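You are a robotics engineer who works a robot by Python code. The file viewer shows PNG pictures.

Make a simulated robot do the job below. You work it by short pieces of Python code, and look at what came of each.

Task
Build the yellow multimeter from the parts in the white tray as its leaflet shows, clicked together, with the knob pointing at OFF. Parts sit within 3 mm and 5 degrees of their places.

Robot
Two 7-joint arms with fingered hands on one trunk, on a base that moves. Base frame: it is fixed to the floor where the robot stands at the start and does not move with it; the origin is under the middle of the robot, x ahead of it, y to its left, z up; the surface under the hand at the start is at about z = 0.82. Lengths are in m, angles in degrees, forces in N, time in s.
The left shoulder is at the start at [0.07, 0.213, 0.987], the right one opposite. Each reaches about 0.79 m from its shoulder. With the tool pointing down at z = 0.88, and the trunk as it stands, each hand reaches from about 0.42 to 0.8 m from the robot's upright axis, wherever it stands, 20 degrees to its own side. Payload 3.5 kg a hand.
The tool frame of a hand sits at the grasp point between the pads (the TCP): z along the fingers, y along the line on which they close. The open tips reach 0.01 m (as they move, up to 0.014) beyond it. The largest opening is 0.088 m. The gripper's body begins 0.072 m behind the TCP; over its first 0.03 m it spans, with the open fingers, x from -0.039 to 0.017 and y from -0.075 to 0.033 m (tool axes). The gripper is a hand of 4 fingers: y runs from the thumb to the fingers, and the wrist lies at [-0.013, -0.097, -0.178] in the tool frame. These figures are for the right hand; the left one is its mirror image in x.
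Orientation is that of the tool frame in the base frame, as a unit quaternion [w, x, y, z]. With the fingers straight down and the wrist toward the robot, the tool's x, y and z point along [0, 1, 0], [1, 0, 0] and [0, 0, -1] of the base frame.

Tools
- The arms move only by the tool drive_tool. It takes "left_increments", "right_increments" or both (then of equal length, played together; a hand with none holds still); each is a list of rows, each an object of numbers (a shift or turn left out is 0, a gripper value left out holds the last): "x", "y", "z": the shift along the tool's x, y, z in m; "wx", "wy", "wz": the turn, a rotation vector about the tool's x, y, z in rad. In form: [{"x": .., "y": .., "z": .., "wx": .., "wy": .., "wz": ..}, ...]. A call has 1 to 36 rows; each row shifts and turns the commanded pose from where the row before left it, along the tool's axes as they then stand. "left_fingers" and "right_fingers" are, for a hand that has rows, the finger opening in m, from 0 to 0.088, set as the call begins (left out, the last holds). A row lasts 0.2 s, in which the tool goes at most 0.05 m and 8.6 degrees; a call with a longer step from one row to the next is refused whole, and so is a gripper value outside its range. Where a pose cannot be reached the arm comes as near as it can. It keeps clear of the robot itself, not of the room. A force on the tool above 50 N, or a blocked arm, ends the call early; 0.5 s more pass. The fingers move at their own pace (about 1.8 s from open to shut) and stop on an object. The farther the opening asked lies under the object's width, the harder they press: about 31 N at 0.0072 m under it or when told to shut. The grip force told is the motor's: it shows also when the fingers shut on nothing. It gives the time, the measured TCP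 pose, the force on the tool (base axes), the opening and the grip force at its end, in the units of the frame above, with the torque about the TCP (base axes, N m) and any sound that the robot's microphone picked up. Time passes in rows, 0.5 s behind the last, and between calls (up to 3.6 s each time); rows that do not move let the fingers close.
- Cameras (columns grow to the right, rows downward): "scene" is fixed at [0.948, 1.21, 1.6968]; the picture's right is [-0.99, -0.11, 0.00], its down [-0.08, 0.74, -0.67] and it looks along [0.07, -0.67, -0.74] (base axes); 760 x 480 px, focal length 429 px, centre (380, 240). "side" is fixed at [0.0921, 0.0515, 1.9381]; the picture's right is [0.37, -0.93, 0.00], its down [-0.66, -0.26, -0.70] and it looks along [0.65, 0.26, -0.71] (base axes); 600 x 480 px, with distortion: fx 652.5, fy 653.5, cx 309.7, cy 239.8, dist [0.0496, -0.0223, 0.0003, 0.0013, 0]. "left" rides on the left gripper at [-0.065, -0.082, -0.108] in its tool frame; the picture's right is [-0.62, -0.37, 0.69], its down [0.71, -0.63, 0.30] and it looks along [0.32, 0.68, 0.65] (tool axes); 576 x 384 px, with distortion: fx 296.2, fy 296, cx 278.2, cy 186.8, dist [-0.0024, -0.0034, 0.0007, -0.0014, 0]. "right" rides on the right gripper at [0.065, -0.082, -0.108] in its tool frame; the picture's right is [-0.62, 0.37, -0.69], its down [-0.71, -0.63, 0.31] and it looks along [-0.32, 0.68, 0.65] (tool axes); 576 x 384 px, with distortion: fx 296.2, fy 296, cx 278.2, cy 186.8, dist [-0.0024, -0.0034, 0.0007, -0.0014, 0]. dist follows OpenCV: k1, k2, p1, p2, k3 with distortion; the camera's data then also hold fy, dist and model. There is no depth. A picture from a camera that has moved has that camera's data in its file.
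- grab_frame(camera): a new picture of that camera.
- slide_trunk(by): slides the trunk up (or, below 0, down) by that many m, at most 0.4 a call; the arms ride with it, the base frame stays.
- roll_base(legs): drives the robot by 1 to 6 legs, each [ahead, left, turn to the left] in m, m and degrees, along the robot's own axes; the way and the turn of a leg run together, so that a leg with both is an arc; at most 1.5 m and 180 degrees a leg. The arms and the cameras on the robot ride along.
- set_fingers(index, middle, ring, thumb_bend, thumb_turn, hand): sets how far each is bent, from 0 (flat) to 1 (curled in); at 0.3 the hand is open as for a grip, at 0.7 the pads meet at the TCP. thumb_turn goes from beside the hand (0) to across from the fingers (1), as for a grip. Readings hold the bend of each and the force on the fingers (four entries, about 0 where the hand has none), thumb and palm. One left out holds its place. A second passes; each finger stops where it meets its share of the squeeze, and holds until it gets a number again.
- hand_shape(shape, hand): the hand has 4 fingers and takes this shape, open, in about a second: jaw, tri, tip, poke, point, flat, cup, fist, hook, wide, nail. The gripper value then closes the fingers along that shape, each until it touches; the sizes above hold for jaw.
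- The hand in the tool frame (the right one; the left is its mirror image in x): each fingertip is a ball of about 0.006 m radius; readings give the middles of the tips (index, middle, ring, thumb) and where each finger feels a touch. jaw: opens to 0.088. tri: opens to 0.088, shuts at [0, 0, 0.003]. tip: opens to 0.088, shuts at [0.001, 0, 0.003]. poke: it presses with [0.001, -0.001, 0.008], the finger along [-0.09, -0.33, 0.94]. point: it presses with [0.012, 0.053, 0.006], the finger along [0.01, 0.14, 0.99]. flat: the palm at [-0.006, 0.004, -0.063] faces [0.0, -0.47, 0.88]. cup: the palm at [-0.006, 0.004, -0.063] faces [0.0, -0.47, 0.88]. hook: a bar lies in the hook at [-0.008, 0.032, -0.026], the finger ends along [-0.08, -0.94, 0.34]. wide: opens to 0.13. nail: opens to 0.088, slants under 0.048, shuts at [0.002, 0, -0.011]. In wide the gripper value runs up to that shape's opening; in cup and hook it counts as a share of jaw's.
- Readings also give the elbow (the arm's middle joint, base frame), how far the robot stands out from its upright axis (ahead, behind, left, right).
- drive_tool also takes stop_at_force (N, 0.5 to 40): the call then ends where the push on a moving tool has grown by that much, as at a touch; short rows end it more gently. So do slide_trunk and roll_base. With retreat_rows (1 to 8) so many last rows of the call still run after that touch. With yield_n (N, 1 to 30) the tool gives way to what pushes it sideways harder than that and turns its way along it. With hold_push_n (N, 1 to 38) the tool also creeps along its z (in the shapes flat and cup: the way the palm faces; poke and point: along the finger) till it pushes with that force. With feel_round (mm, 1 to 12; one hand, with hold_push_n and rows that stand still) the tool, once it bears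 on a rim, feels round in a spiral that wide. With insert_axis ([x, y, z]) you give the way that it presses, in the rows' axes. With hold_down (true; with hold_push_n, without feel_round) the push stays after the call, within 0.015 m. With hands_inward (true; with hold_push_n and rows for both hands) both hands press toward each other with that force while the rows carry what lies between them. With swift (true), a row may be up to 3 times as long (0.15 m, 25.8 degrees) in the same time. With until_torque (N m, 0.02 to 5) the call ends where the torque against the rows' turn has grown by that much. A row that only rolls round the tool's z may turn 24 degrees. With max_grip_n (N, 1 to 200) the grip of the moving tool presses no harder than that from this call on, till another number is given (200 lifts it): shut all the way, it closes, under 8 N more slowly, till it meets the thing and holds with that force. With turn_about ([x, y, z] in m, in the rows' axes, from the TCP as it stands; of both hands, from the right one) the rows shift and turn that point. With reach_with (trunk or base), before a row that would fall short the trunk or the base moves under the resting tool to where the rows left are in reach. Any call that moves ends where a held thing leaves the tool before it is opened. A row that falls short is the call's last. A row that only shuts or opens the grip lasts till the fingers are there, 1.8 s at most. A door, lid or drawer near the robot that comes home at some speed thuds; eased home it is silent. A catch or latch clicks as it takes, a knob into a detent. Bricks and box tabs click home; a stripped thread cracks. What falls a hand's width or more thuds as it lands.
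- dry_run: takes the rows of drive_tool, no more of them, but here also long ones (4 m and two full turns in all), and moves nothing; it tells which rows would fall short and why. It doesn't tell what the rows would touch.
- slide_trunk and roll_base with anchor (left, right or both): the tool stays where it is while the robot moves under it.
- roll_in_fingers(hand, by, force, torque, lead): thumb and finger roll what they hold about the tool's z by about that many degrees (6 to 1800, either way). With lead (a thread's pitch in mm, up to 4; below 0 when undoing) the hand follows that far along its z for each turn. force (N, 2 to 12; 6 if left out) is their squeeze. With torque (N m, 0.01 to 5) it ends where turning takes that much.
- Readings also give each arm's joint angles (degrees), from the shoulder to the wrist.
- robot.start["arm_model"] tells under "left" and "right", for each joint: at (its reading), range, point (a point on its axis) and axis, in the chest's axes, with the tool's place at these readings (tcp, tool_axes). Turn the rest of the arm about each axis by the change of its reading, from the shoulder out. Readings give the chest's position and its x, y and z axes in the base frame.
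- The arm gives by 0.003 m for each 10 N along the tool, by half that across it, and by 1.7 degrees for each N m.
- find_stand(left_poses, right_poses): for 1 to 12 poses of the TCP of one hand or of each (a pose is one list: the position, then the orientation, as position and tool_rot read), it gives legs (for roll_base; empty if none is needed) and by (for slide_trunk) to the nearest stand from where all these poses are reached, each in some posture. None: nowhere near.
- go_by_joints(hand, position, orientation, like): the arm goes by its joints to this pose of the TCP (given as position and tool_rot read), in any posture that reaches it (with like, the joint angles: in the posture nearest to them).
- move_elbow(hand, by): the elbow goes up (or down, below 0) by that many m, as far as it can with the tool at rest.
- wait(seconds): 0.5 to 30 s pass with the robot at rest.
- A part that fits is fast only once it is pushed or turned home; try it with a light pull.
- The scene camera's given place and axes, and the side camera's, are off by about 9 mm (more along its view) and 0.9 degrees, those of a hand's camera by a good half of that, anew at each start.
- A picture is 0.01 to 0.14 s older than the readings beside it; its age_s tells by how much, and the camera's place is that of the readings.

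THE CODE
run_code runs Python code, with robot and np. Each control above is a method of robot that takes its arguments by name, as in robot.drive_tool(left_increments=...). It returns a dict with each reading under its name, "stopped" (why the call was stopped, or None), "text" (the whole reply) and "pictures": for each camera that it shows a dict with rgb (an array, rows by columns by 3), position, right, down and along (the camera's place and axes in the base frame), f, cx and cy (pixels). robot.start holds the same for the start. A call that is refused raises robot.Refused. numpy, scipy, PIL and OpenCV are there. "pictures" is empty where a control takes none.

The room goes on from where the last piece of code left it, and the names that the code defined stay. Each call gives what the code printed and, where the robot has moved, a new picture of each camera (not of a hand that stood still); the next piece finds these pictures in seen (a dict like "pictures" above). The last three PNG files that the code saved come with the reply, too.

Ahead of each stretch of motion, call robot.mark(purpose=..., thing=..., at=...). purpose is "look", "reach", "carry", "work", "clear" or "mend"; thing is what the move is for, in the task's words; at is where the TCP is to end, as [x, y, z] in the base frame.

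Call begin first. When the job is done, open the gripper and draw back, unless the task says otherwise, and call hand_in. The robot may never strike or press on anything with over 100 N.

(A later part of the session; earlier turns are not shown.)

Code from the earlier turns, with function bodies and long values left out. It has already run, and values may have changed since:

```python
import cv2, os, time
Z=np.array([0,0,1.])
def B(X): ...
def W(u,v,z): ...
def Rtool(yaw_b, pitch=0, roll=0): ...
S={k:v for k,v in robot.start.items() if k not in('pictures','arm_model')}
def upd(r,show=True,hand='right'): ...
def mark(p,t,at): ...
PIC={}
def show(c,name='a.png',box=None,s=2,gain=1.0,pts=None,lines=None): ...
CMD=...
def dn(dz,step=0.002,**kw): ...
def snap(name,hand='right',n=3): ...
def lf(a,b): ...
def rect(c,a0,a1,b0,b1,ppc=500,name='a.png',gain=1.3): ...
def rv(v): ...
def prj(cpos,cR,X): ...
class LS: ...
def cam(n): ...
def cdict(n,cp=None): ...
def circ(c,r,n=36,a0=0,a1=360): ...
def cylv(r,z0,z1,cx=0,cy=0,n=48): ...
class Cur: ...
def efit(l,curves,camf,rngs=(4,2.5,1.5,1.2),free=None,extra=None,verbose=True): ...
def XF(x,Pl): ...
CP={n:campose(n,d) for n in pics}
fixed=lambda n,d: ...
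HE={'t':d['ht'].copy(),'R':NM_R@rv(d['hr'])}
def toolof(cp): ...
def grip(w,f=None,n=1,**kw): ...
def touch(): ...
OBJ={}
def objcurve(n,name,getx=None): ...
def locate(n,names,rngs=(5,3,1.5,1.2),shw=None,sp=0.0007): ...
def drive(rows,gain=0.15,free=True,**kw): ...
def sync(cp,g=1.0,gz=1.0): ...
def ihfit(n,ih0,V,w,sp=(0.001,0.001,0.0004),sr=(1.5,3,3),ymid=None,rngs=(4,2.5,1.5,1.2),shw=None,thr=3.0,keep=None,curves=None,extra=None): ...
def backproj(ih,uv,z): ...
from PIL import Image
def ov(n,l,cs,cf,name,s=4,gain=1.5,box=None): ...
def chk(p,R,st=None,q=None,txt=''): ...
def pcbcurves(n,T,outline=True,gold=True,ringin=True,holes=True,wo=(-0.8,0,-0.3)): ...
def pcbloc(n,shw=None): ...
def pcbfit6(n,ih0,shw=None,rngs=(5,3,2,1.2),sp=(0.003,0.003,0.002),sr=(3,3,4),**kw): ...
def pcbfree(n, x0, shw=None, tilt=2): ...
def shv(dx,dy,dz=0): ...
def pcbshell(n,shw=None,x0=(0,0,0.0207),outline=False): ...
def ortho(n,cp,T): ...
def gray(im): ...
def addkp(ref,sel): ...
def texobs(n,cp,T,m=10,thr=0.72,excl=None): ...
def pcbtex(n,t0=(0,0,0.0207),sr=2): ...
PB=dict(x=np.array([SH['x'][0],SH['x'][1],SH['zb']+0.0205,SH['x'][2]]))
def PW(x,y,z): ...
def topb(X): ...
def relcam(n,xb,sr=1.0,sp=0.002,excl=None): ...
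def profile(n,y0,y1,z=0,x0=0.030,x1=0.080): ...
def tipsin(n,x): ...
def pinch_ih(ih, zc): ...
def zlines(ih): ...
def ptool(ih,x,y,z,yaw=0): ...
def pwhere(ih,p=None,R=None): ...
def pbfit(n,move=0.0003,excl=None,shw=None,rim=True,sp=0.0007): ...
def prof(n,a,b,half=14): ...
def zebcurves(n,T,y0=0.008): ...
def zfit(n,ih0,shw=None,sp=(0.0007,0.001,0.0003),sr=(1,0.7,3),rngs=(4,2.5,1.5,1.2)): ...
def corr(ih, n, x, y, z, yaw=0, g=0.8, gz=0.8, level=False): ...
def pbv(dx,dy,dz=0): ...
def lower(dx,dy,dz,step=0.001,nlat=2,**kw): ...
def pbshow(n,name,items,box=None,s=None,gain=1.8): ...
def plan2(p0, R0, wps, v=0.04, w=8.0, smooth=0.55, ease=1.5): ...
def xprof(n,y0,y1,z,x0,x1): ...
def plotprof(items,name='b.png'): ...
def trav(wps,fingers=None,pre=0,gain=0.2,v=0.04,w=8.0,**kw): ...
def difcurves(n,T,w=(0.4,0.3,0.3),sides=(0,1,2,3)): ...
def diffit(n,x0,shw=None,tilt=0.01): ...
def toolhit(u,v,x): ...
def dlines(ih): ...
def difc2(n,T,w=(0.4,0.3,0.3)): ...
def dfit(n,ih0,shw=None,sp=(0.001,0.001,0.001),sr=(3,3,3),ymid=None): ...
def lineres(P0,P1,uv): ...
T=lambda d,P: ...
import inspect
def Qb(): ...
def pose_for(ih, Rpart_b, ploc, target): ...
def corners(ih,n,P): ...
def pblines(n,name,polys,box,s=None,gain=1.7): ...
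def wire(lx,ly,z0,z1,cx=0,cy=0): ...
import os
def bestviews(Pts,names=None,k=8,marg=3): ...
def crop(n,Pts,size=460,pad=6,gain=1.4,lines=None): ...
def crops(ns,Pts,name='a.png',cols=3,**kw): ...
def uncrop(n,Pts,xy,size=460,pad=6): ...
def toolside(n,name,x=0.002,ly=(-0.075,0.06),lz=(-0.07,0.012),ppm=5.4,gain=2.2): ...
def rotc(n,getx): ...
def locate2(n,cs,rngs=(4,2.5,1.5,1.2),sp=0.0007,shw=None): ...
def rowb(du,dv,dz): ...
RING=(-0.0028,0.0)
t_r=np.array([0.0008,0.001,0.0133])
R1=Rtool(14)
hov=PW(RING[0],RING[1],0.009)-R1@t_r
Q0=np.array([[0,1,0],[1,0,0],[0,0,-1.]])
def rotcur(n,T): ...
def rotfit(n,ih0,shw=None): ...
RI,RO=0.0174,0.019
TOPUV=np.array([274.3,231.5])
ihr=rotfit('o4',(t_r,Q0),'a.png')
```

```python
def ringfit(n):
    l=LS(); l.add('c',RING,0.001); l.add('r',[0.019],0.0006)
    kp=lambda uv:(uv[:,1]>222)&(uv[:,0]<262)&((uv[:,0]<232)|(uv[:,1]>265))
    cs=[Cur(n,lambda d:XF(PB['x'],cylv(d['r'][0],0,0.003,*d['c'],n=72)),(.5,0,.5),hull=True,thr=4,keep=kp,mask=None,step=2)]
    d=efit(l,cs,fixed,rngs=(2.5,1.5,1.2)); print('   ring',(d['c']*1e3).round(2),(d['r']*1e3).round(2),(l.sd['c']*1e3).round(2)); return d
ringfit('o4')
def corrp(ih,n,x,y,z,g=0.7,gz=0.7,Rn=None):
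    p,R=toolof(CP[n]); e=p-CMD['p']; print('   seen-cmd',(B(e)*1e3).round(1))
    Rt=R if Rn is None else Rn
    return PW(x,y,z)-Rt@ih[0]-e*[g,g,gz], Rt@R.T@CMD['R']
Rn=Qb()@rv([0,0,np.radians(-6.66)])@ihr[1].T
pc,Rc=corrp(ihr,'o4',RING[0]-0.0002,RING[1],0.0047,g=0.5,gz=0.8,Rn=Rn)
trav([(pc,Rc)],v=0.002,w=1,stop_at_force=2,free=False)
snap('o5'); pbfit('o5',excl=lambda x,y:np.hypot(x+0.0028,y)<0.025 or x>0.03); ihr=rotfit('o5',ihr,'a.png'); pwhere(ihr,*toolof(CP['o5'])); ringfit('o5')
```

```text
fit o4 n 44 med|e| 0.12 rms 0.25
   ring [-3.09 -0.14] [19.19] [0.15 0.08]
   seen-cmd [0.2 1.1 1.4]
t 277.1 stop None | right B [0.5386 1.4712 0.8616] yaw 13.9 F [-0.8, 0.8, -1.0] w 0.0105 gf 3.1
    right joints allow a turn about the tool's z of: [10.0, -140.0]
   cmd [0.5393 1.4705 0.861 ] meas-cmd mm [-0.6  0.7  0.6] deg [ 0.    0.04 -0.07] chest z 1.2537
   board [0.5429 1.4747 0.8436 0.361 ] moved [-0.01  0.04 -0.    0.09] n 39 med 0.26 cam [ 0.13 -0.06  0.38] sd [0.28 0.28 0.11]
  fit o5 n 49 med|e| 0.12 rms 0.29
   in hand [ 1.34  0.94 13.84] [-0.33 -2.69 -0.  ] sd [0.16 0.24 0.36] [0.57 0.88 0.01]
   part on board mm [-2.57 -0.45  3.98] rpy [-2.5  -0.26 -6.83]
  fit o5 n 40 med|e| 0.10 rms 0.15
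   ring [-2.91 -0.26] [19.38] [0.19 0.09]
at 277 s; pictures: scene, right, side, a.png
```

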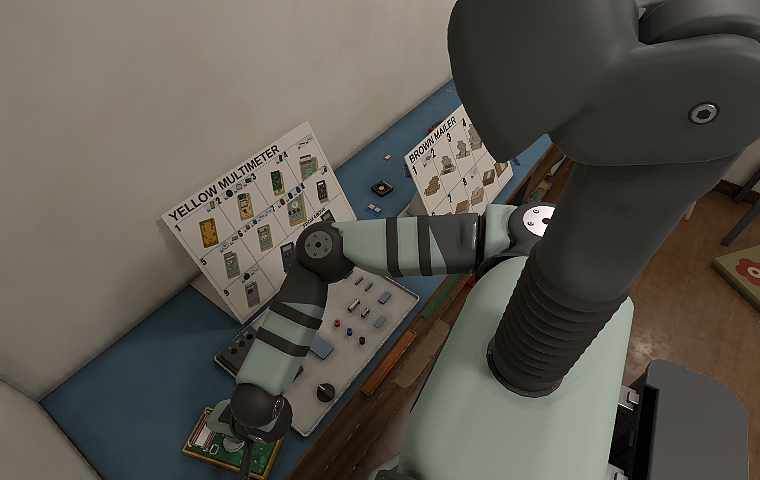

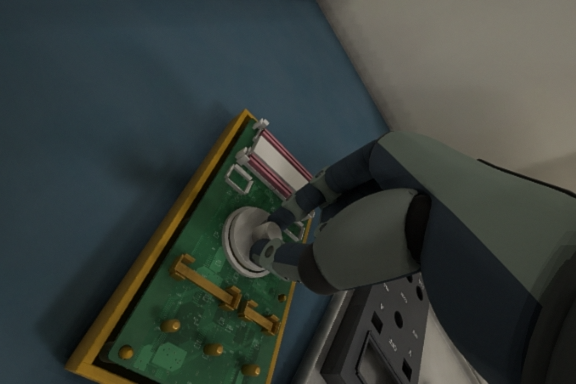

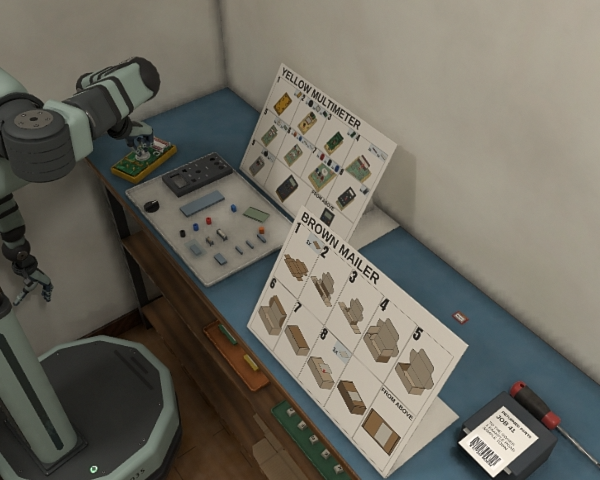

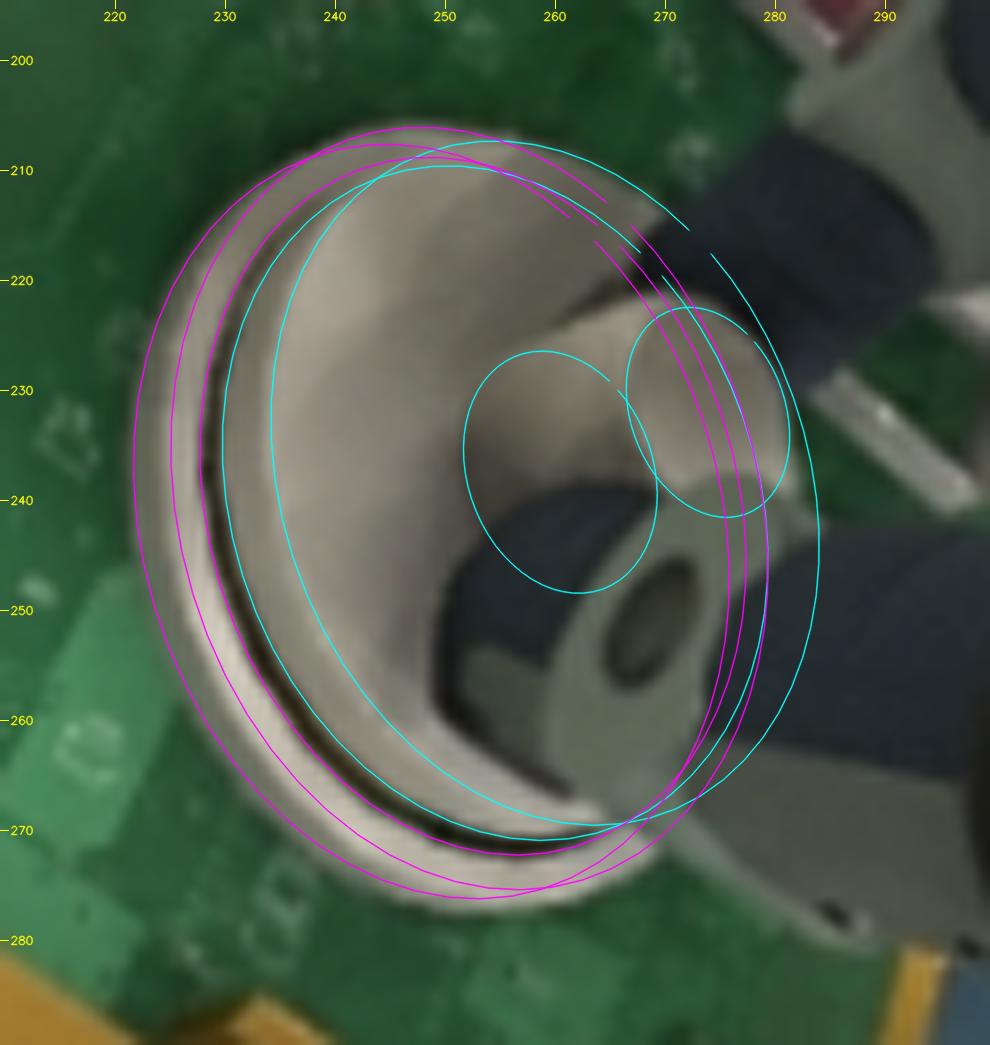

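```python
TOPUV=np.array([274.3,231.5]); ihr=rotfit('o4',(t_r,Q0)); pwhere(ihr,*toolof(CP['o5']))
lower(-0.0003,-0.0004,0.0055,step=0.0008,nlat=1,stop_at_force=2.0)
snap('o6'); pbfit('o6',excl=lambda x,y:np.hypot(x+0.0028,y)<0.025 or x>0.03); pwhere(ihr,*toolof(CP['o6']))
T=lambda P:prj(HE['t'],HE['R'],np.asarray(P)@ihr[1].T+ihr[0])
RW=[circ([-0.003,0,z],r,60) for r,z in [(0.0169,0.004),(0.006,0.004),(0.005,0.015)]]
pblines('o6','a.png',RW,(210,195,300,290),s=10,gain=1.5); print(touch())
```

```text
fit o4 n 51 med|e| 0.08 rms 0.13
   in hand [ 2.1   0.94 13.86] [ 1.54 -0.81 -0.  ] sd [0.15 0.23 0.34] [0.51 0.84 0.01]
   part on board mm [-2.48  0.3   3.98] rpy [ 0.19  0.07 -6.76]
t 278.7 stop stopped in row 5 (right hand): the force on the tool changed by as much as was asked; the commanded pose now lies on the row's line, as far along as the tool got | right B [0.5383 1.4704 0.8595] yaw 13.9 F [-0.1, 0.2, -0.2] w 0.0103 gf 3.5
    right joints allow a turn about the tool's z of: [10.0, -140.0] | heard: snap | stopped in row 5 (right hand): the force on the tool changed by as much as was asked; the commanded pose now lies on the row's line, as far along as the tool got
   cmd [0.5391 1.47   0.8595] meas-cmd mm [-0.8  0.4  0. ] deg [ 0.    0.04 -0.07] chest z 1.2536
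   board [0.543  1.4745 0.8436 0.3644] moved [ 0.1  -0.12 -0.    0.2 ] n 36 med 0.24 cam [-0.45  0.79  0.67] sd [0.28 0.28 0.12]
   part on board mm [-3.22  0.32  2.29] rpy [ 0.15  0.08 -6.93]
['right_touch: [[0.001, 0.0069, 0.0029], -, -, [0.001, -0.005, 0.0013]]']
at 279 s; pictures: scene, side, a.png
```

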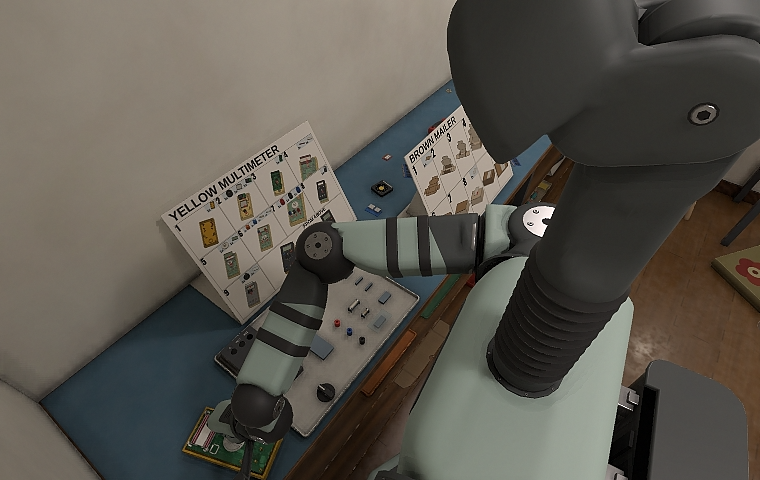

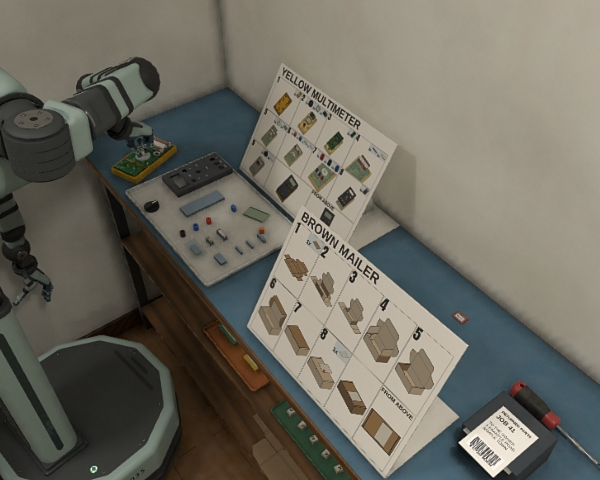

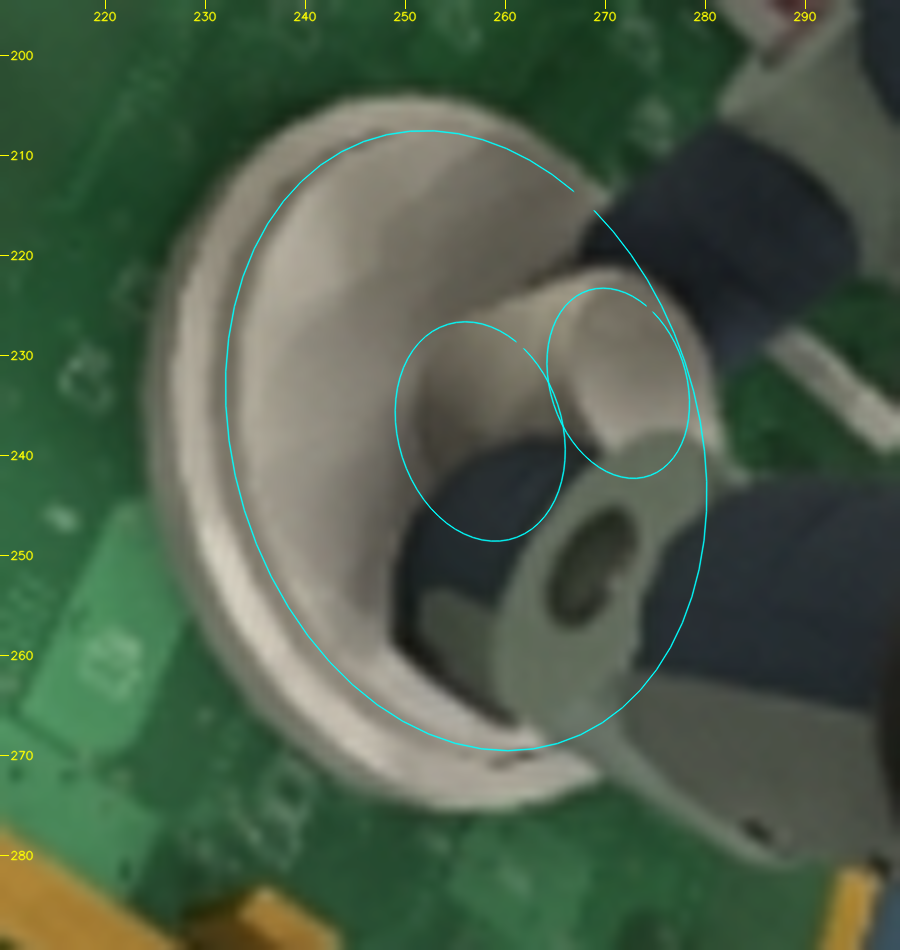

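```python
print(S['text'])
mark('work','rotor',CMD['p']-Z*0.002)
dn(0.0035,step=0.0007,stop_at_force=4.0)
snap('o7'); pbfit('o7',excl=lambda x,y:np.hypot(x+0.0028,y)<0.025 or x>0.03); pwhere(ihr,*toolof(CP['o7']))
pblines('o7','a.png',RW,(210,195,300,290),s=10,gain=1.5); print(touch())
```

```text
clock: 278.7
left_position: [0.9199, 1.2475, 0.4597]
left_tool_rot: [-0.26, 0.785, 0.545, -0.138]
left_contact_force: [-0.1, -0.8, 0.0]
left_wrist_torque: [-0.02, -0.01, 0.0]
left_grip_width: 0.0878
left_gripper_force: 0.0
left_shape: jaw
left_bend: [0.3, 0.3, 0.3, 0.3, 0.97]
left_finger forces: [0.0, 0.0, 0.0, 0.0, 0.1, 0.1]
left_fingertips: [[-0.0049, 0.0497, 0.0019], [0.0092, 0.05, 0.0035], [0.0231, 0.0502, 0.0002], [-0.0001, -0.0494, 0.0011]]
left_joint angles: [6.9, 3.8, -2.2, 12.8, 0.0, 9.0, 2.5]
left_elbow: [0.929, 1.2204, 0.958]
right_position: [1.217, 0.9853, 0.8595]
right_tool_rot: [0.005, 0.804, 0.595, 0.017]
right_contact_force: [-0.1, 0.2, -0.2]
right_wrist_torque: [-0.01, 0.0, 0.01]
right_grip_width: 0.0103
right_gripper_force: 3.5
right_shape: tip
right_bend: [0.65, 0.97, 0.99, 0.67, 1.0]
right_finger forces: [2.3, 0.0, 0.1, 0.1, 2.7, 0.1]
right_fingertips: [[0.0009, 0.0103, 0.0027], [-0.0075, -0.0036, -0.0453], [-0.0206, -0.0049, -0.0513], [0.0011, -0.0084, 0.0028]]
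right_touch: [[0.001, 0.0069, 0.0029], -, -, [0.001, -0.005, 0.0013]]
right_joint angles: [83.9, -18.2, 60.9, 80.4, 64.5, 40.0, 5.5]
right_elbow: [1.0479, 0.8164, 1.2092]
right joints allow a turn about the tool's z of: [10.0, -140.0]
trunk travel left (down, up): [-0.817, 0.023]
robot x, y, heading: [0.7701, 1.0336, -22.6]
stands out: [0.468, 0.265, 0.296, 0.278]
chest position: [0.7723, 1.0349, 1.2536]
chest axes: [[0.9242, -0.3818, -0.0019], [0.3818, 0.9242, -0.0014], [0.0023, 0.0006, 1.0]]
heard: snap
stopped in row 5 (right hand): the force on the tool changed by as much as was asked; the commanded pose now lies on the row's line, as far along as the tool got
t 280.0 stop stopped in row 4 (right hand): the force on the tool changed by as much as was asked; the commanded pose now lies on the row's line, as far along as the tool got | right B [0.5384 1.4705 0.8595] yaw 13.9 F [-1.3, 0.3, 0.8] w 0.0085 gf 4.2
    right joints allow a turn about the tool's z of: [10.0, -140.0] | stopped in row 4 (right hand): the force on the tool changed by as much as was asked; the commanded pose now lies on the row's line, as far along as the tool got
   cmd [0.5391 1.47   0.8594] meas-cmd mm [-0.7  0.5  0.1] deg [-0.08 -0.17 -0.07] chest z 1.2536
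   board [0.5431 1.4745 0.8436 0.3655] moved [ 0.08 -0.09 -0.    0.06] n 36 med 0.23 cam [-0.35  0.61  0.6 ] sd [0.28 0.28 0.11]
   part on board mm [-2.94  0.31  2.25] rpy [ 0.1   0.03 -6.99]
['right_touch: [[0.0007, 0.0075, 0.0025], -, -, [0.001, -0.0053, 0.0028]]']
at 280 s; pictures: scene, side, a.png
```

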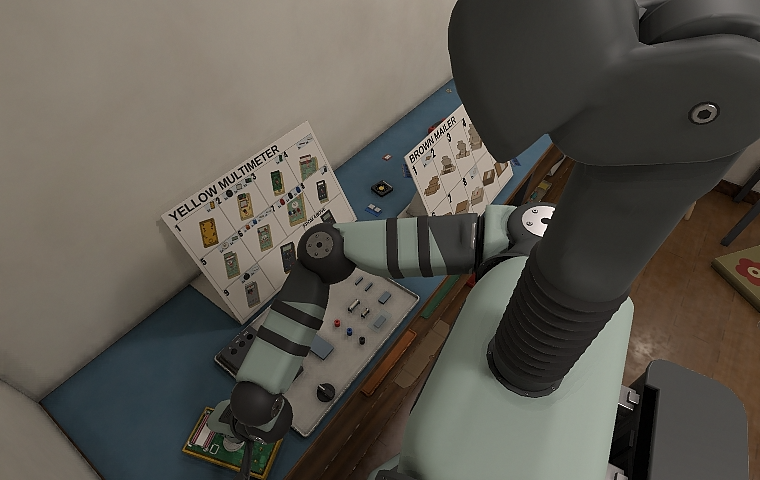

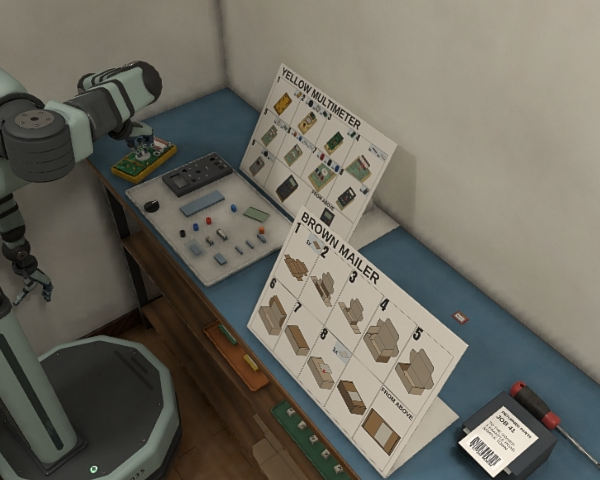

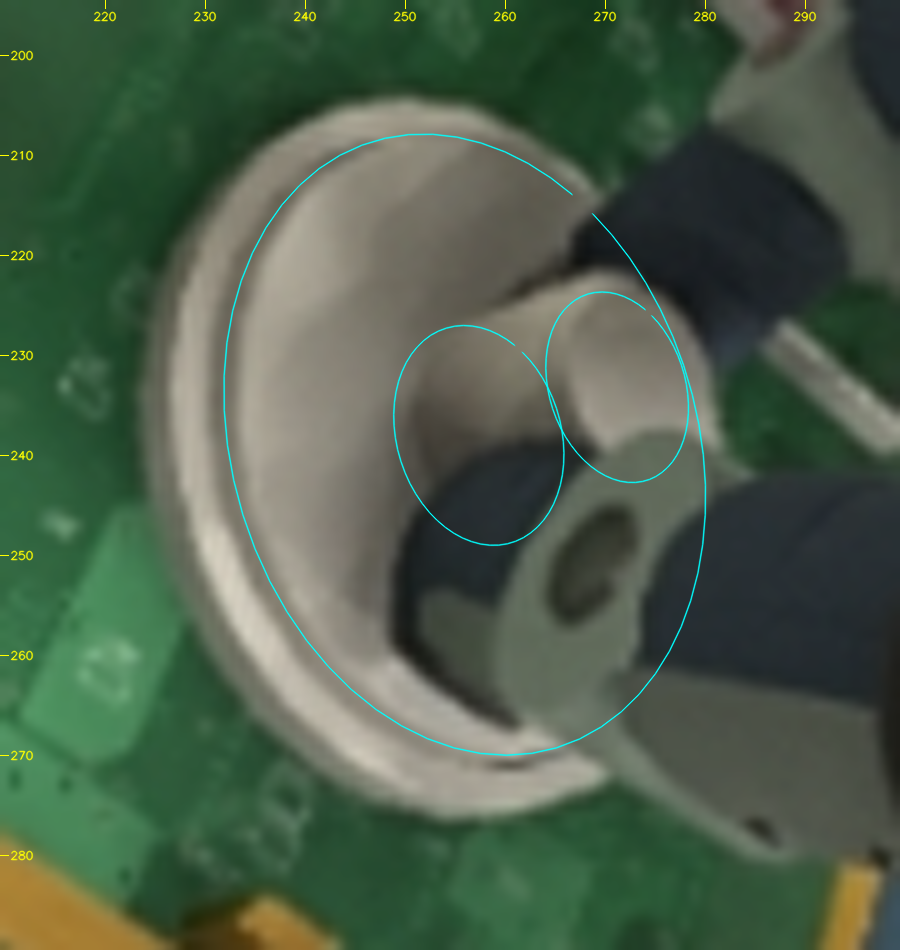

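```python
aa,bb=np.meshgrid([2.5,2.78],[1.32,1.6]); bv=bestviews(lf(aa,bb).reshape(-1,3),k=14); print(bv)
ims=[]
for _,n,_ in bv[:6]:
    rect(cdict(n),2.46,2.84,1.28,1.66,1230,'_t.png',1.2); im=np.array(Image.open('_t.png')); cv2.putText(im,n,(4,16),0,0.55,(255,255,0),1,cv2.LINE_AA); ims.append(im)
os.remove('_t.png')
Image.fromarray(np.vstack([np.hstack(ims[:3]),np.hstack(ims[3:6])])).save('a.png')
```

```text
[(44.85012547755884, 'a2', array([501.,  50.])), (41.34835429116919, 'a1', array([465.,  70.])), (41.262793227341426, 'a0', array([464.,  71.])), (33.40996411366162, 'z1', array([462.,  34.])), (32.62596338688397, 'o3', array([535., 124.])), (32.29549545945869, 't3', array([156., 246.])), (32.23000180382318, 'o2', array([533., 126.])), (30.069246031072247, 'o1', array([485., 104.])), (29.115600510277797, 'z8', array([445.,  31.])), (27.201214621426264, 't4', array([408., 138.])), (23.90561771310359, 't2', array([278., 306.])), (10.846094203209432, 'r2', array([277.,  73.]))]
at 280 s; pictures: a.png
```

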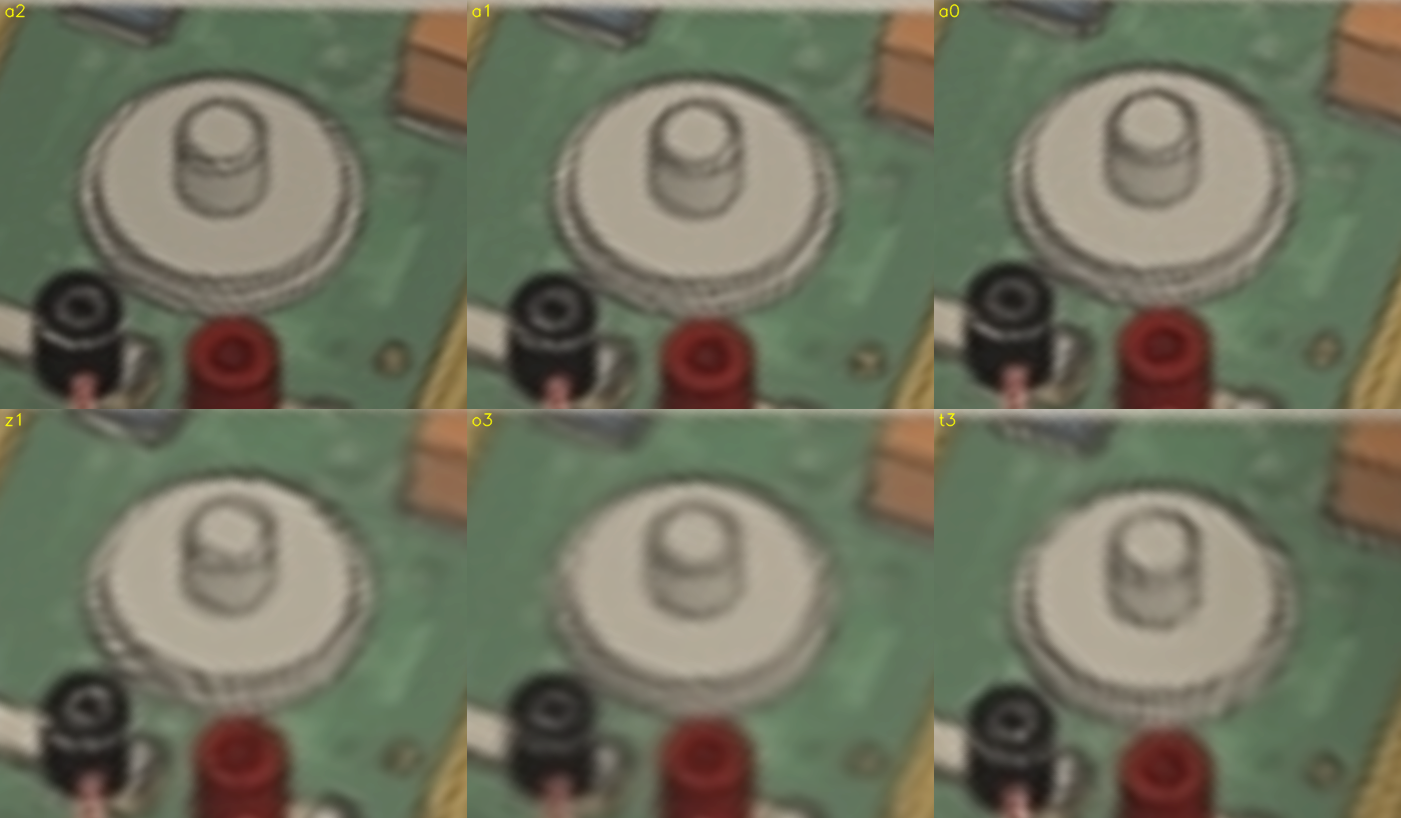

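```python
dn(0.008,step=0.001,stop_at_force=11.0)
snap('o8'); pbfit('o8',excl=lambda x,y:np.hypot(x+0.0028,y)<0.025 or x>0.03); pwhere(ihr,*toolof(CP['o8']))
pblines('o8','a.png',RW,(210,195,300,290),s=10,gain=1.5); print(touch())
```

```text
t 281.8 stop stopped in row 6 (right hand): the force on the tool changed by as much as was asked; the commanded pose now lies on the row's line, as far along as the tool got | right B [0.5399 1.4703 0.8579] yaw 13.9 F [-0.6, -1.8, 2.4] w 0.0107 gf 6.8
    right joints allow a turn about the tool's z of: [10.0, -140.0] | stopped in row 6 (right hand): the force on the tool changed by as much as was asked; the commanded pose now lies on the row's line, as far along as the tool got
   cmd [0.5391 1.47   0.8573] meas-cmd mm [0.7 0.3 0.6] deg [-0.04 -0.06 -0.07] chest z 1.2534
   board [0.5432 1.4744 0.8436 0.3666] moved [ 0.15 -0.09 -0.    0.06] n 36 med 0.24 cam [-0.74  0.6   1.14] sd [0.28 0.28 0.12]
   part on board mm [-2.96  0.8   1.68] rpy [ 0.21  0.08 -7.05]
['right_touch: [[0.0011, 0.0071, 0.0035], -, -, [0.0007, -0.007, 0.003]]']
at 282 s; pictures: scene, side, a.png
```

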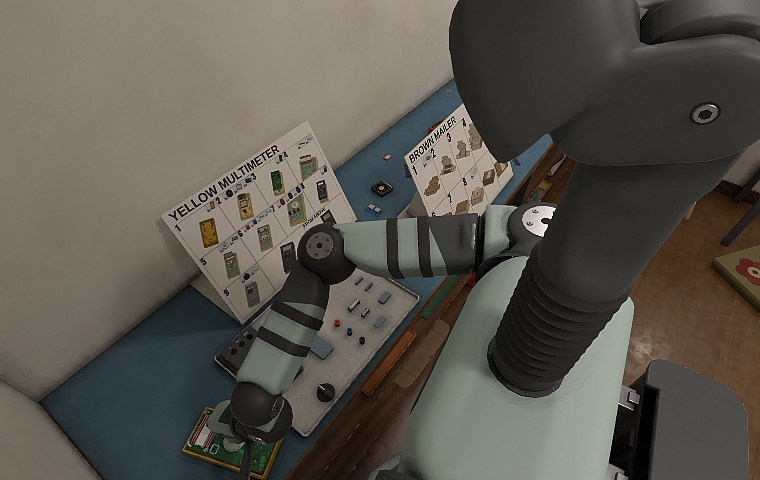

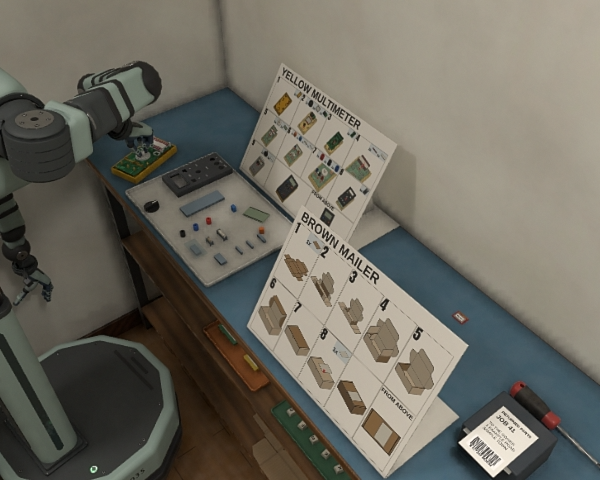

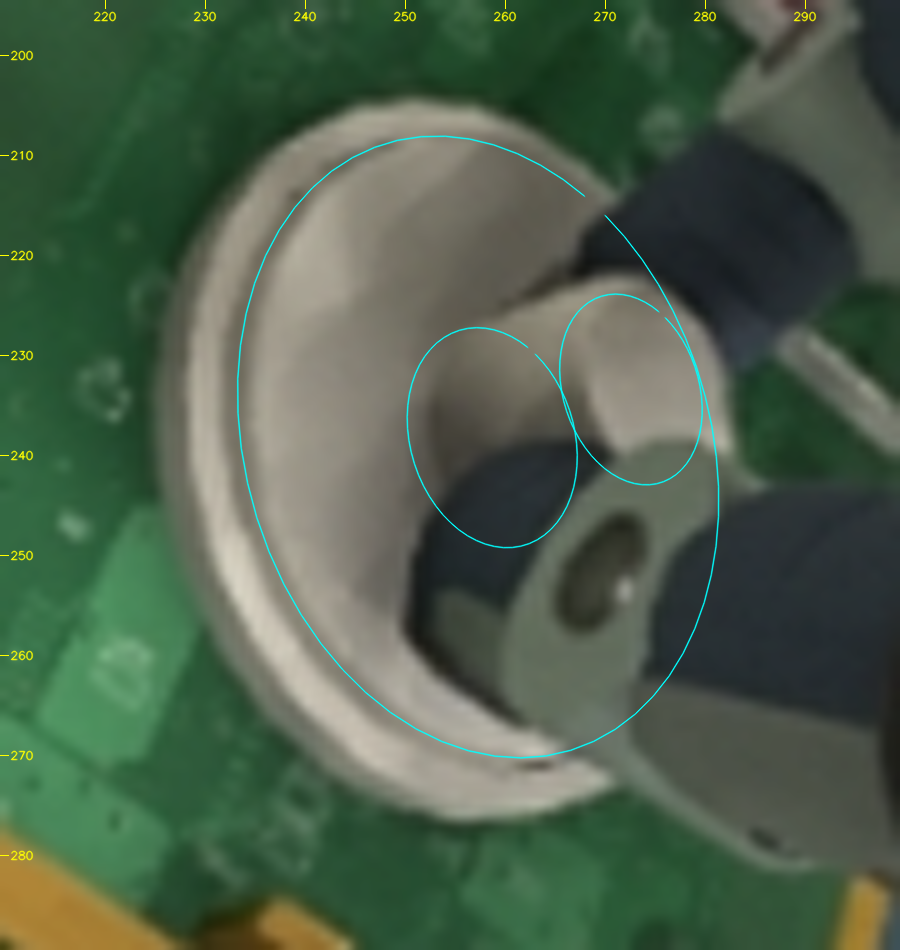

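```python
dn(-0.0035,step=0.001)
snap('o9'); 
PBsave=PB['x'].copy(); pbfit('o9',excl=lambda x,y:np.hypot(x+0.0028,y)<0.025 or x>0.03); PB['x']=PBsave; pwhere(ihr,*toolof(CP['o9']))
pblines('o9','a.png',RW,(210,195,300,290),s=10,gain=1.5); print(touch())
```

```text
t 283.0 stop None | right B [0.5385 1.4706 0.8613] yaw 14.1 F [1.2, -0.5, -1.8] w 0.0105 gf 4.0
    right joints allow a turn about the tool's z of: [10.0, -140.0]
   cmd [0.5391 1.47   0.8608] meas-cmd mm [-0.6  0.6  0.5] deg [0.   0.04 0.09] chest z 1.253
   board [0.5434 1.4744 0.8436 0.3643] moved [ 0.13  0.07  0.   -0.13] n 38 med 0.22 cam [-0.61 -0.25 -1.54] sd [0.28 0.28 0.11]
   part on board mm [-3.34  0.44  2.73] rpy [ 0.39 -0.31 -6.99]
['right_touch: [[0.0012, 0.0071, 0.0032], -, -, [0.0017, -0.0039, 0.0024]]']
at 283 s; pictures: scene, right, side, a.png
```

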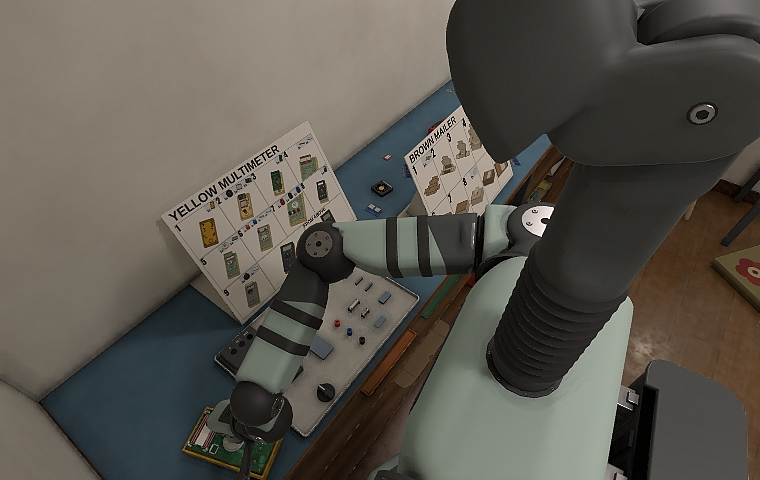

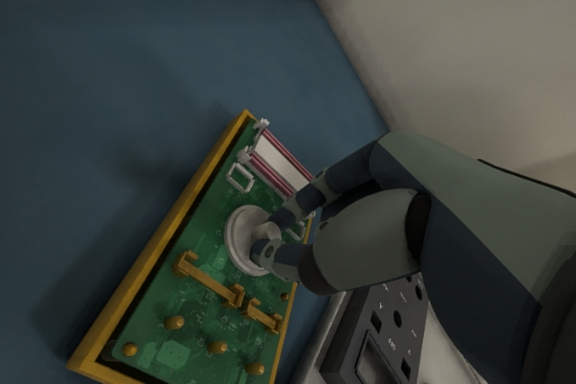

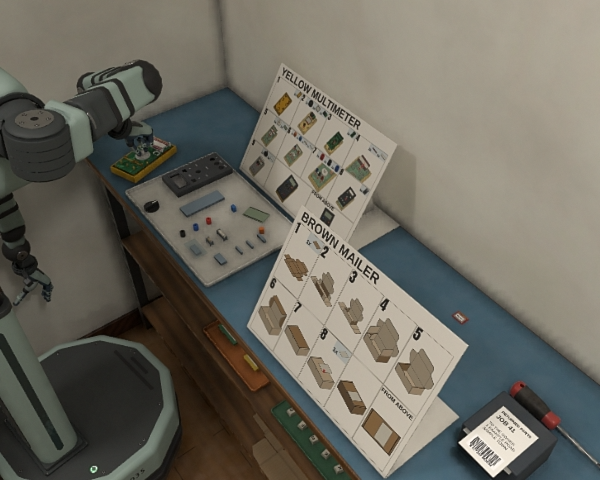

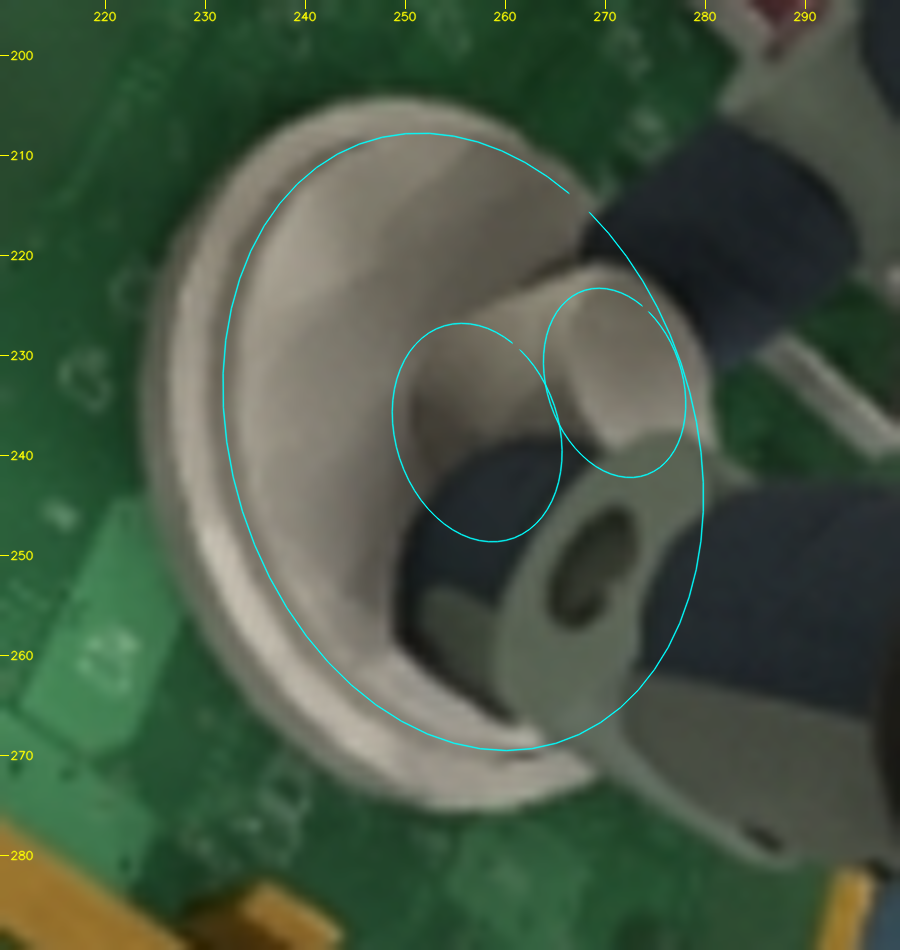

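```python
a=np.asarray(PIC['o7']['rgb']).astype(np.float32); b=np.asarray(PIC['o9']['rgb']).astype(np.float32)
ga=a.mean(2); gb=b.mean(2)*ga.mean()/b.mean()
im=np.clip(np.stack([ga,gb,gb],-1)*2.2,0,255).astype(np.uint8)
show({'rgb':im},'a.png',(50,90,330,384),4.6)
```

```text
at 283 s; pictures: a.png
```

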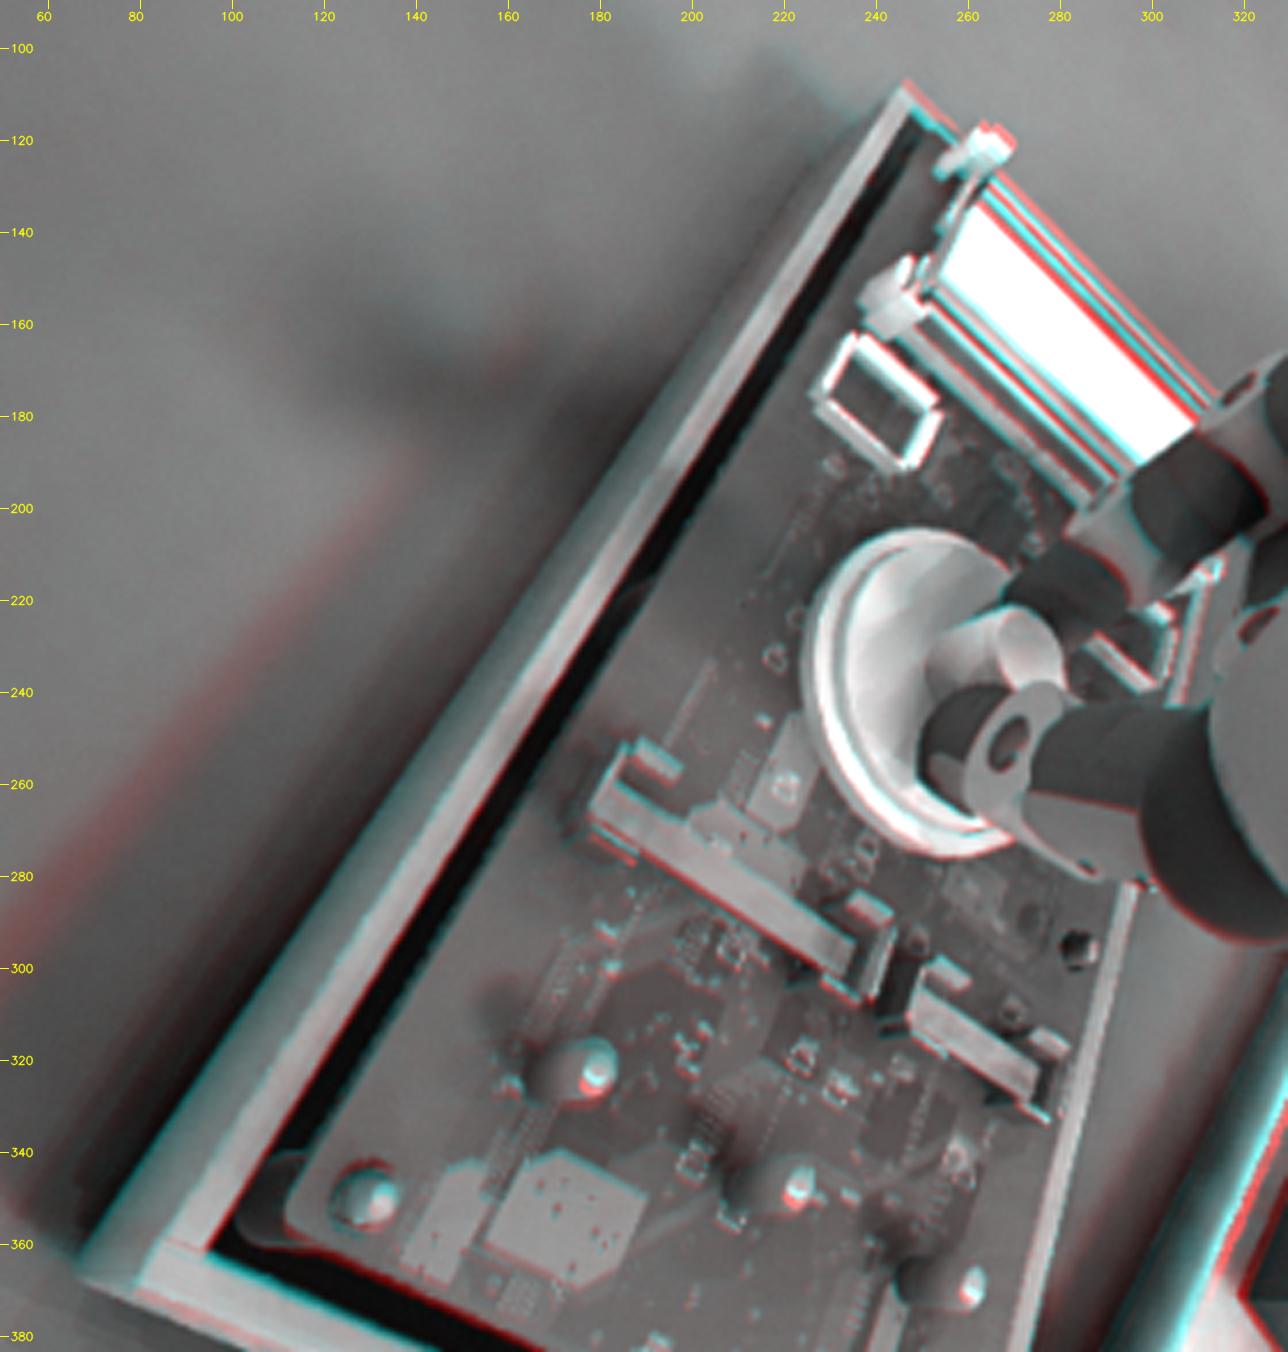

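```python
dn(0.0017,step=0.001)
mark('clear','rotor',CMD['p']+Z*0.02)
grip(0.024,n=1)
xl=OBJ['lcd']['x']; RL=Rtool(np.degrees(xl[3])); tg=W(xl[0],xl[1],0.8248+0.022)-RL@[0.002,0,0]
mark('reach','display glass',tg)
trav([(CMD['p']+Z*0.022,CMD['R'],0.015),(W(0.56,1.42,0.888),Rtool(15)),(W(0.65,1.16,0.880),RL),(tg+Z*0.008,RL,0.02),(tg,RL,0.006)],v=0.042)
r=robot.hand_shape(shape='nail',hand='right'); upd(r)
snap('g1'); locate2('g1',[objcurve('g1','lcd')],shw='a.png'); tipsin('g1',xl)
```

```text
t 283.7 stop None | right B [0.5381 1.471  0.8599] yaw 14.1 F [1.2, 0.3, -0.6] w 0.0087 gf 3.5
    right joints allow a turn about the tool's z of: [10.0, -140.0]
   cmd [0.5391 1.47   0.8591] meas-cmd mm [-1.1  1.   0.8] deg [0.   0.04 0.09] chest z 1.253
t 285.4 stop None | right B [0.5385 1.47   0.8596] yaw 14.1 F [0.5, 0.4, 0.2] w 0.0235 gf 0.0
    right joints allow a turn about the tool's z of: [10.0, -140.0]
   cmd [0.5391 1.47   0.8591] meas-cmd mm [-0.6 -0.   0.5] deg [0.   0.04 0.09] chest z 1.253
   tips [[-0.0003, 0.0178, 0.0033], [-0.0064, -0.0032, -0.0401], [-0.0204, -0.0059, -0.0468], [-0.0004, -0.0188, 0.003]] ff [0.0, 0.1, 0.0, 0.0, 0.0, 0.0]
t 289.5 stop None | right B [0.6625 1.1156 0.846 ] yaw 22.7 F [0.0, 0.6, -0.6] w 0.0235 gf 0.1
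    right joints allow a turn about the tool's z of: [130.0, -220.0]
   cmd [0.6632 1.1143 0.8468] meas-cmd mm [-0.7  1.3 -0.8] deg [-0.04 -0.11 -0.3 ] chest z 1.2538
t 290.4 stop None | right B [0.6625 1.1157 0.8461] yaw 22.7 F [0.0, -0.2, 1.2] w 0.0822 gf 0.0
  fit g1 n 96 med|e| 0.04 rms 0.12
   located g1 [-1.07 -1.51  0.78] sd [0.11 0.09 0.19] tool [0.6615 1.1146 0.8472]
   tips in part: index [47.5 -2.1 20.1] thumb [-50.4  -1.3  20.3] []
at 290 s; pictures: scene, right, side, a.png
```

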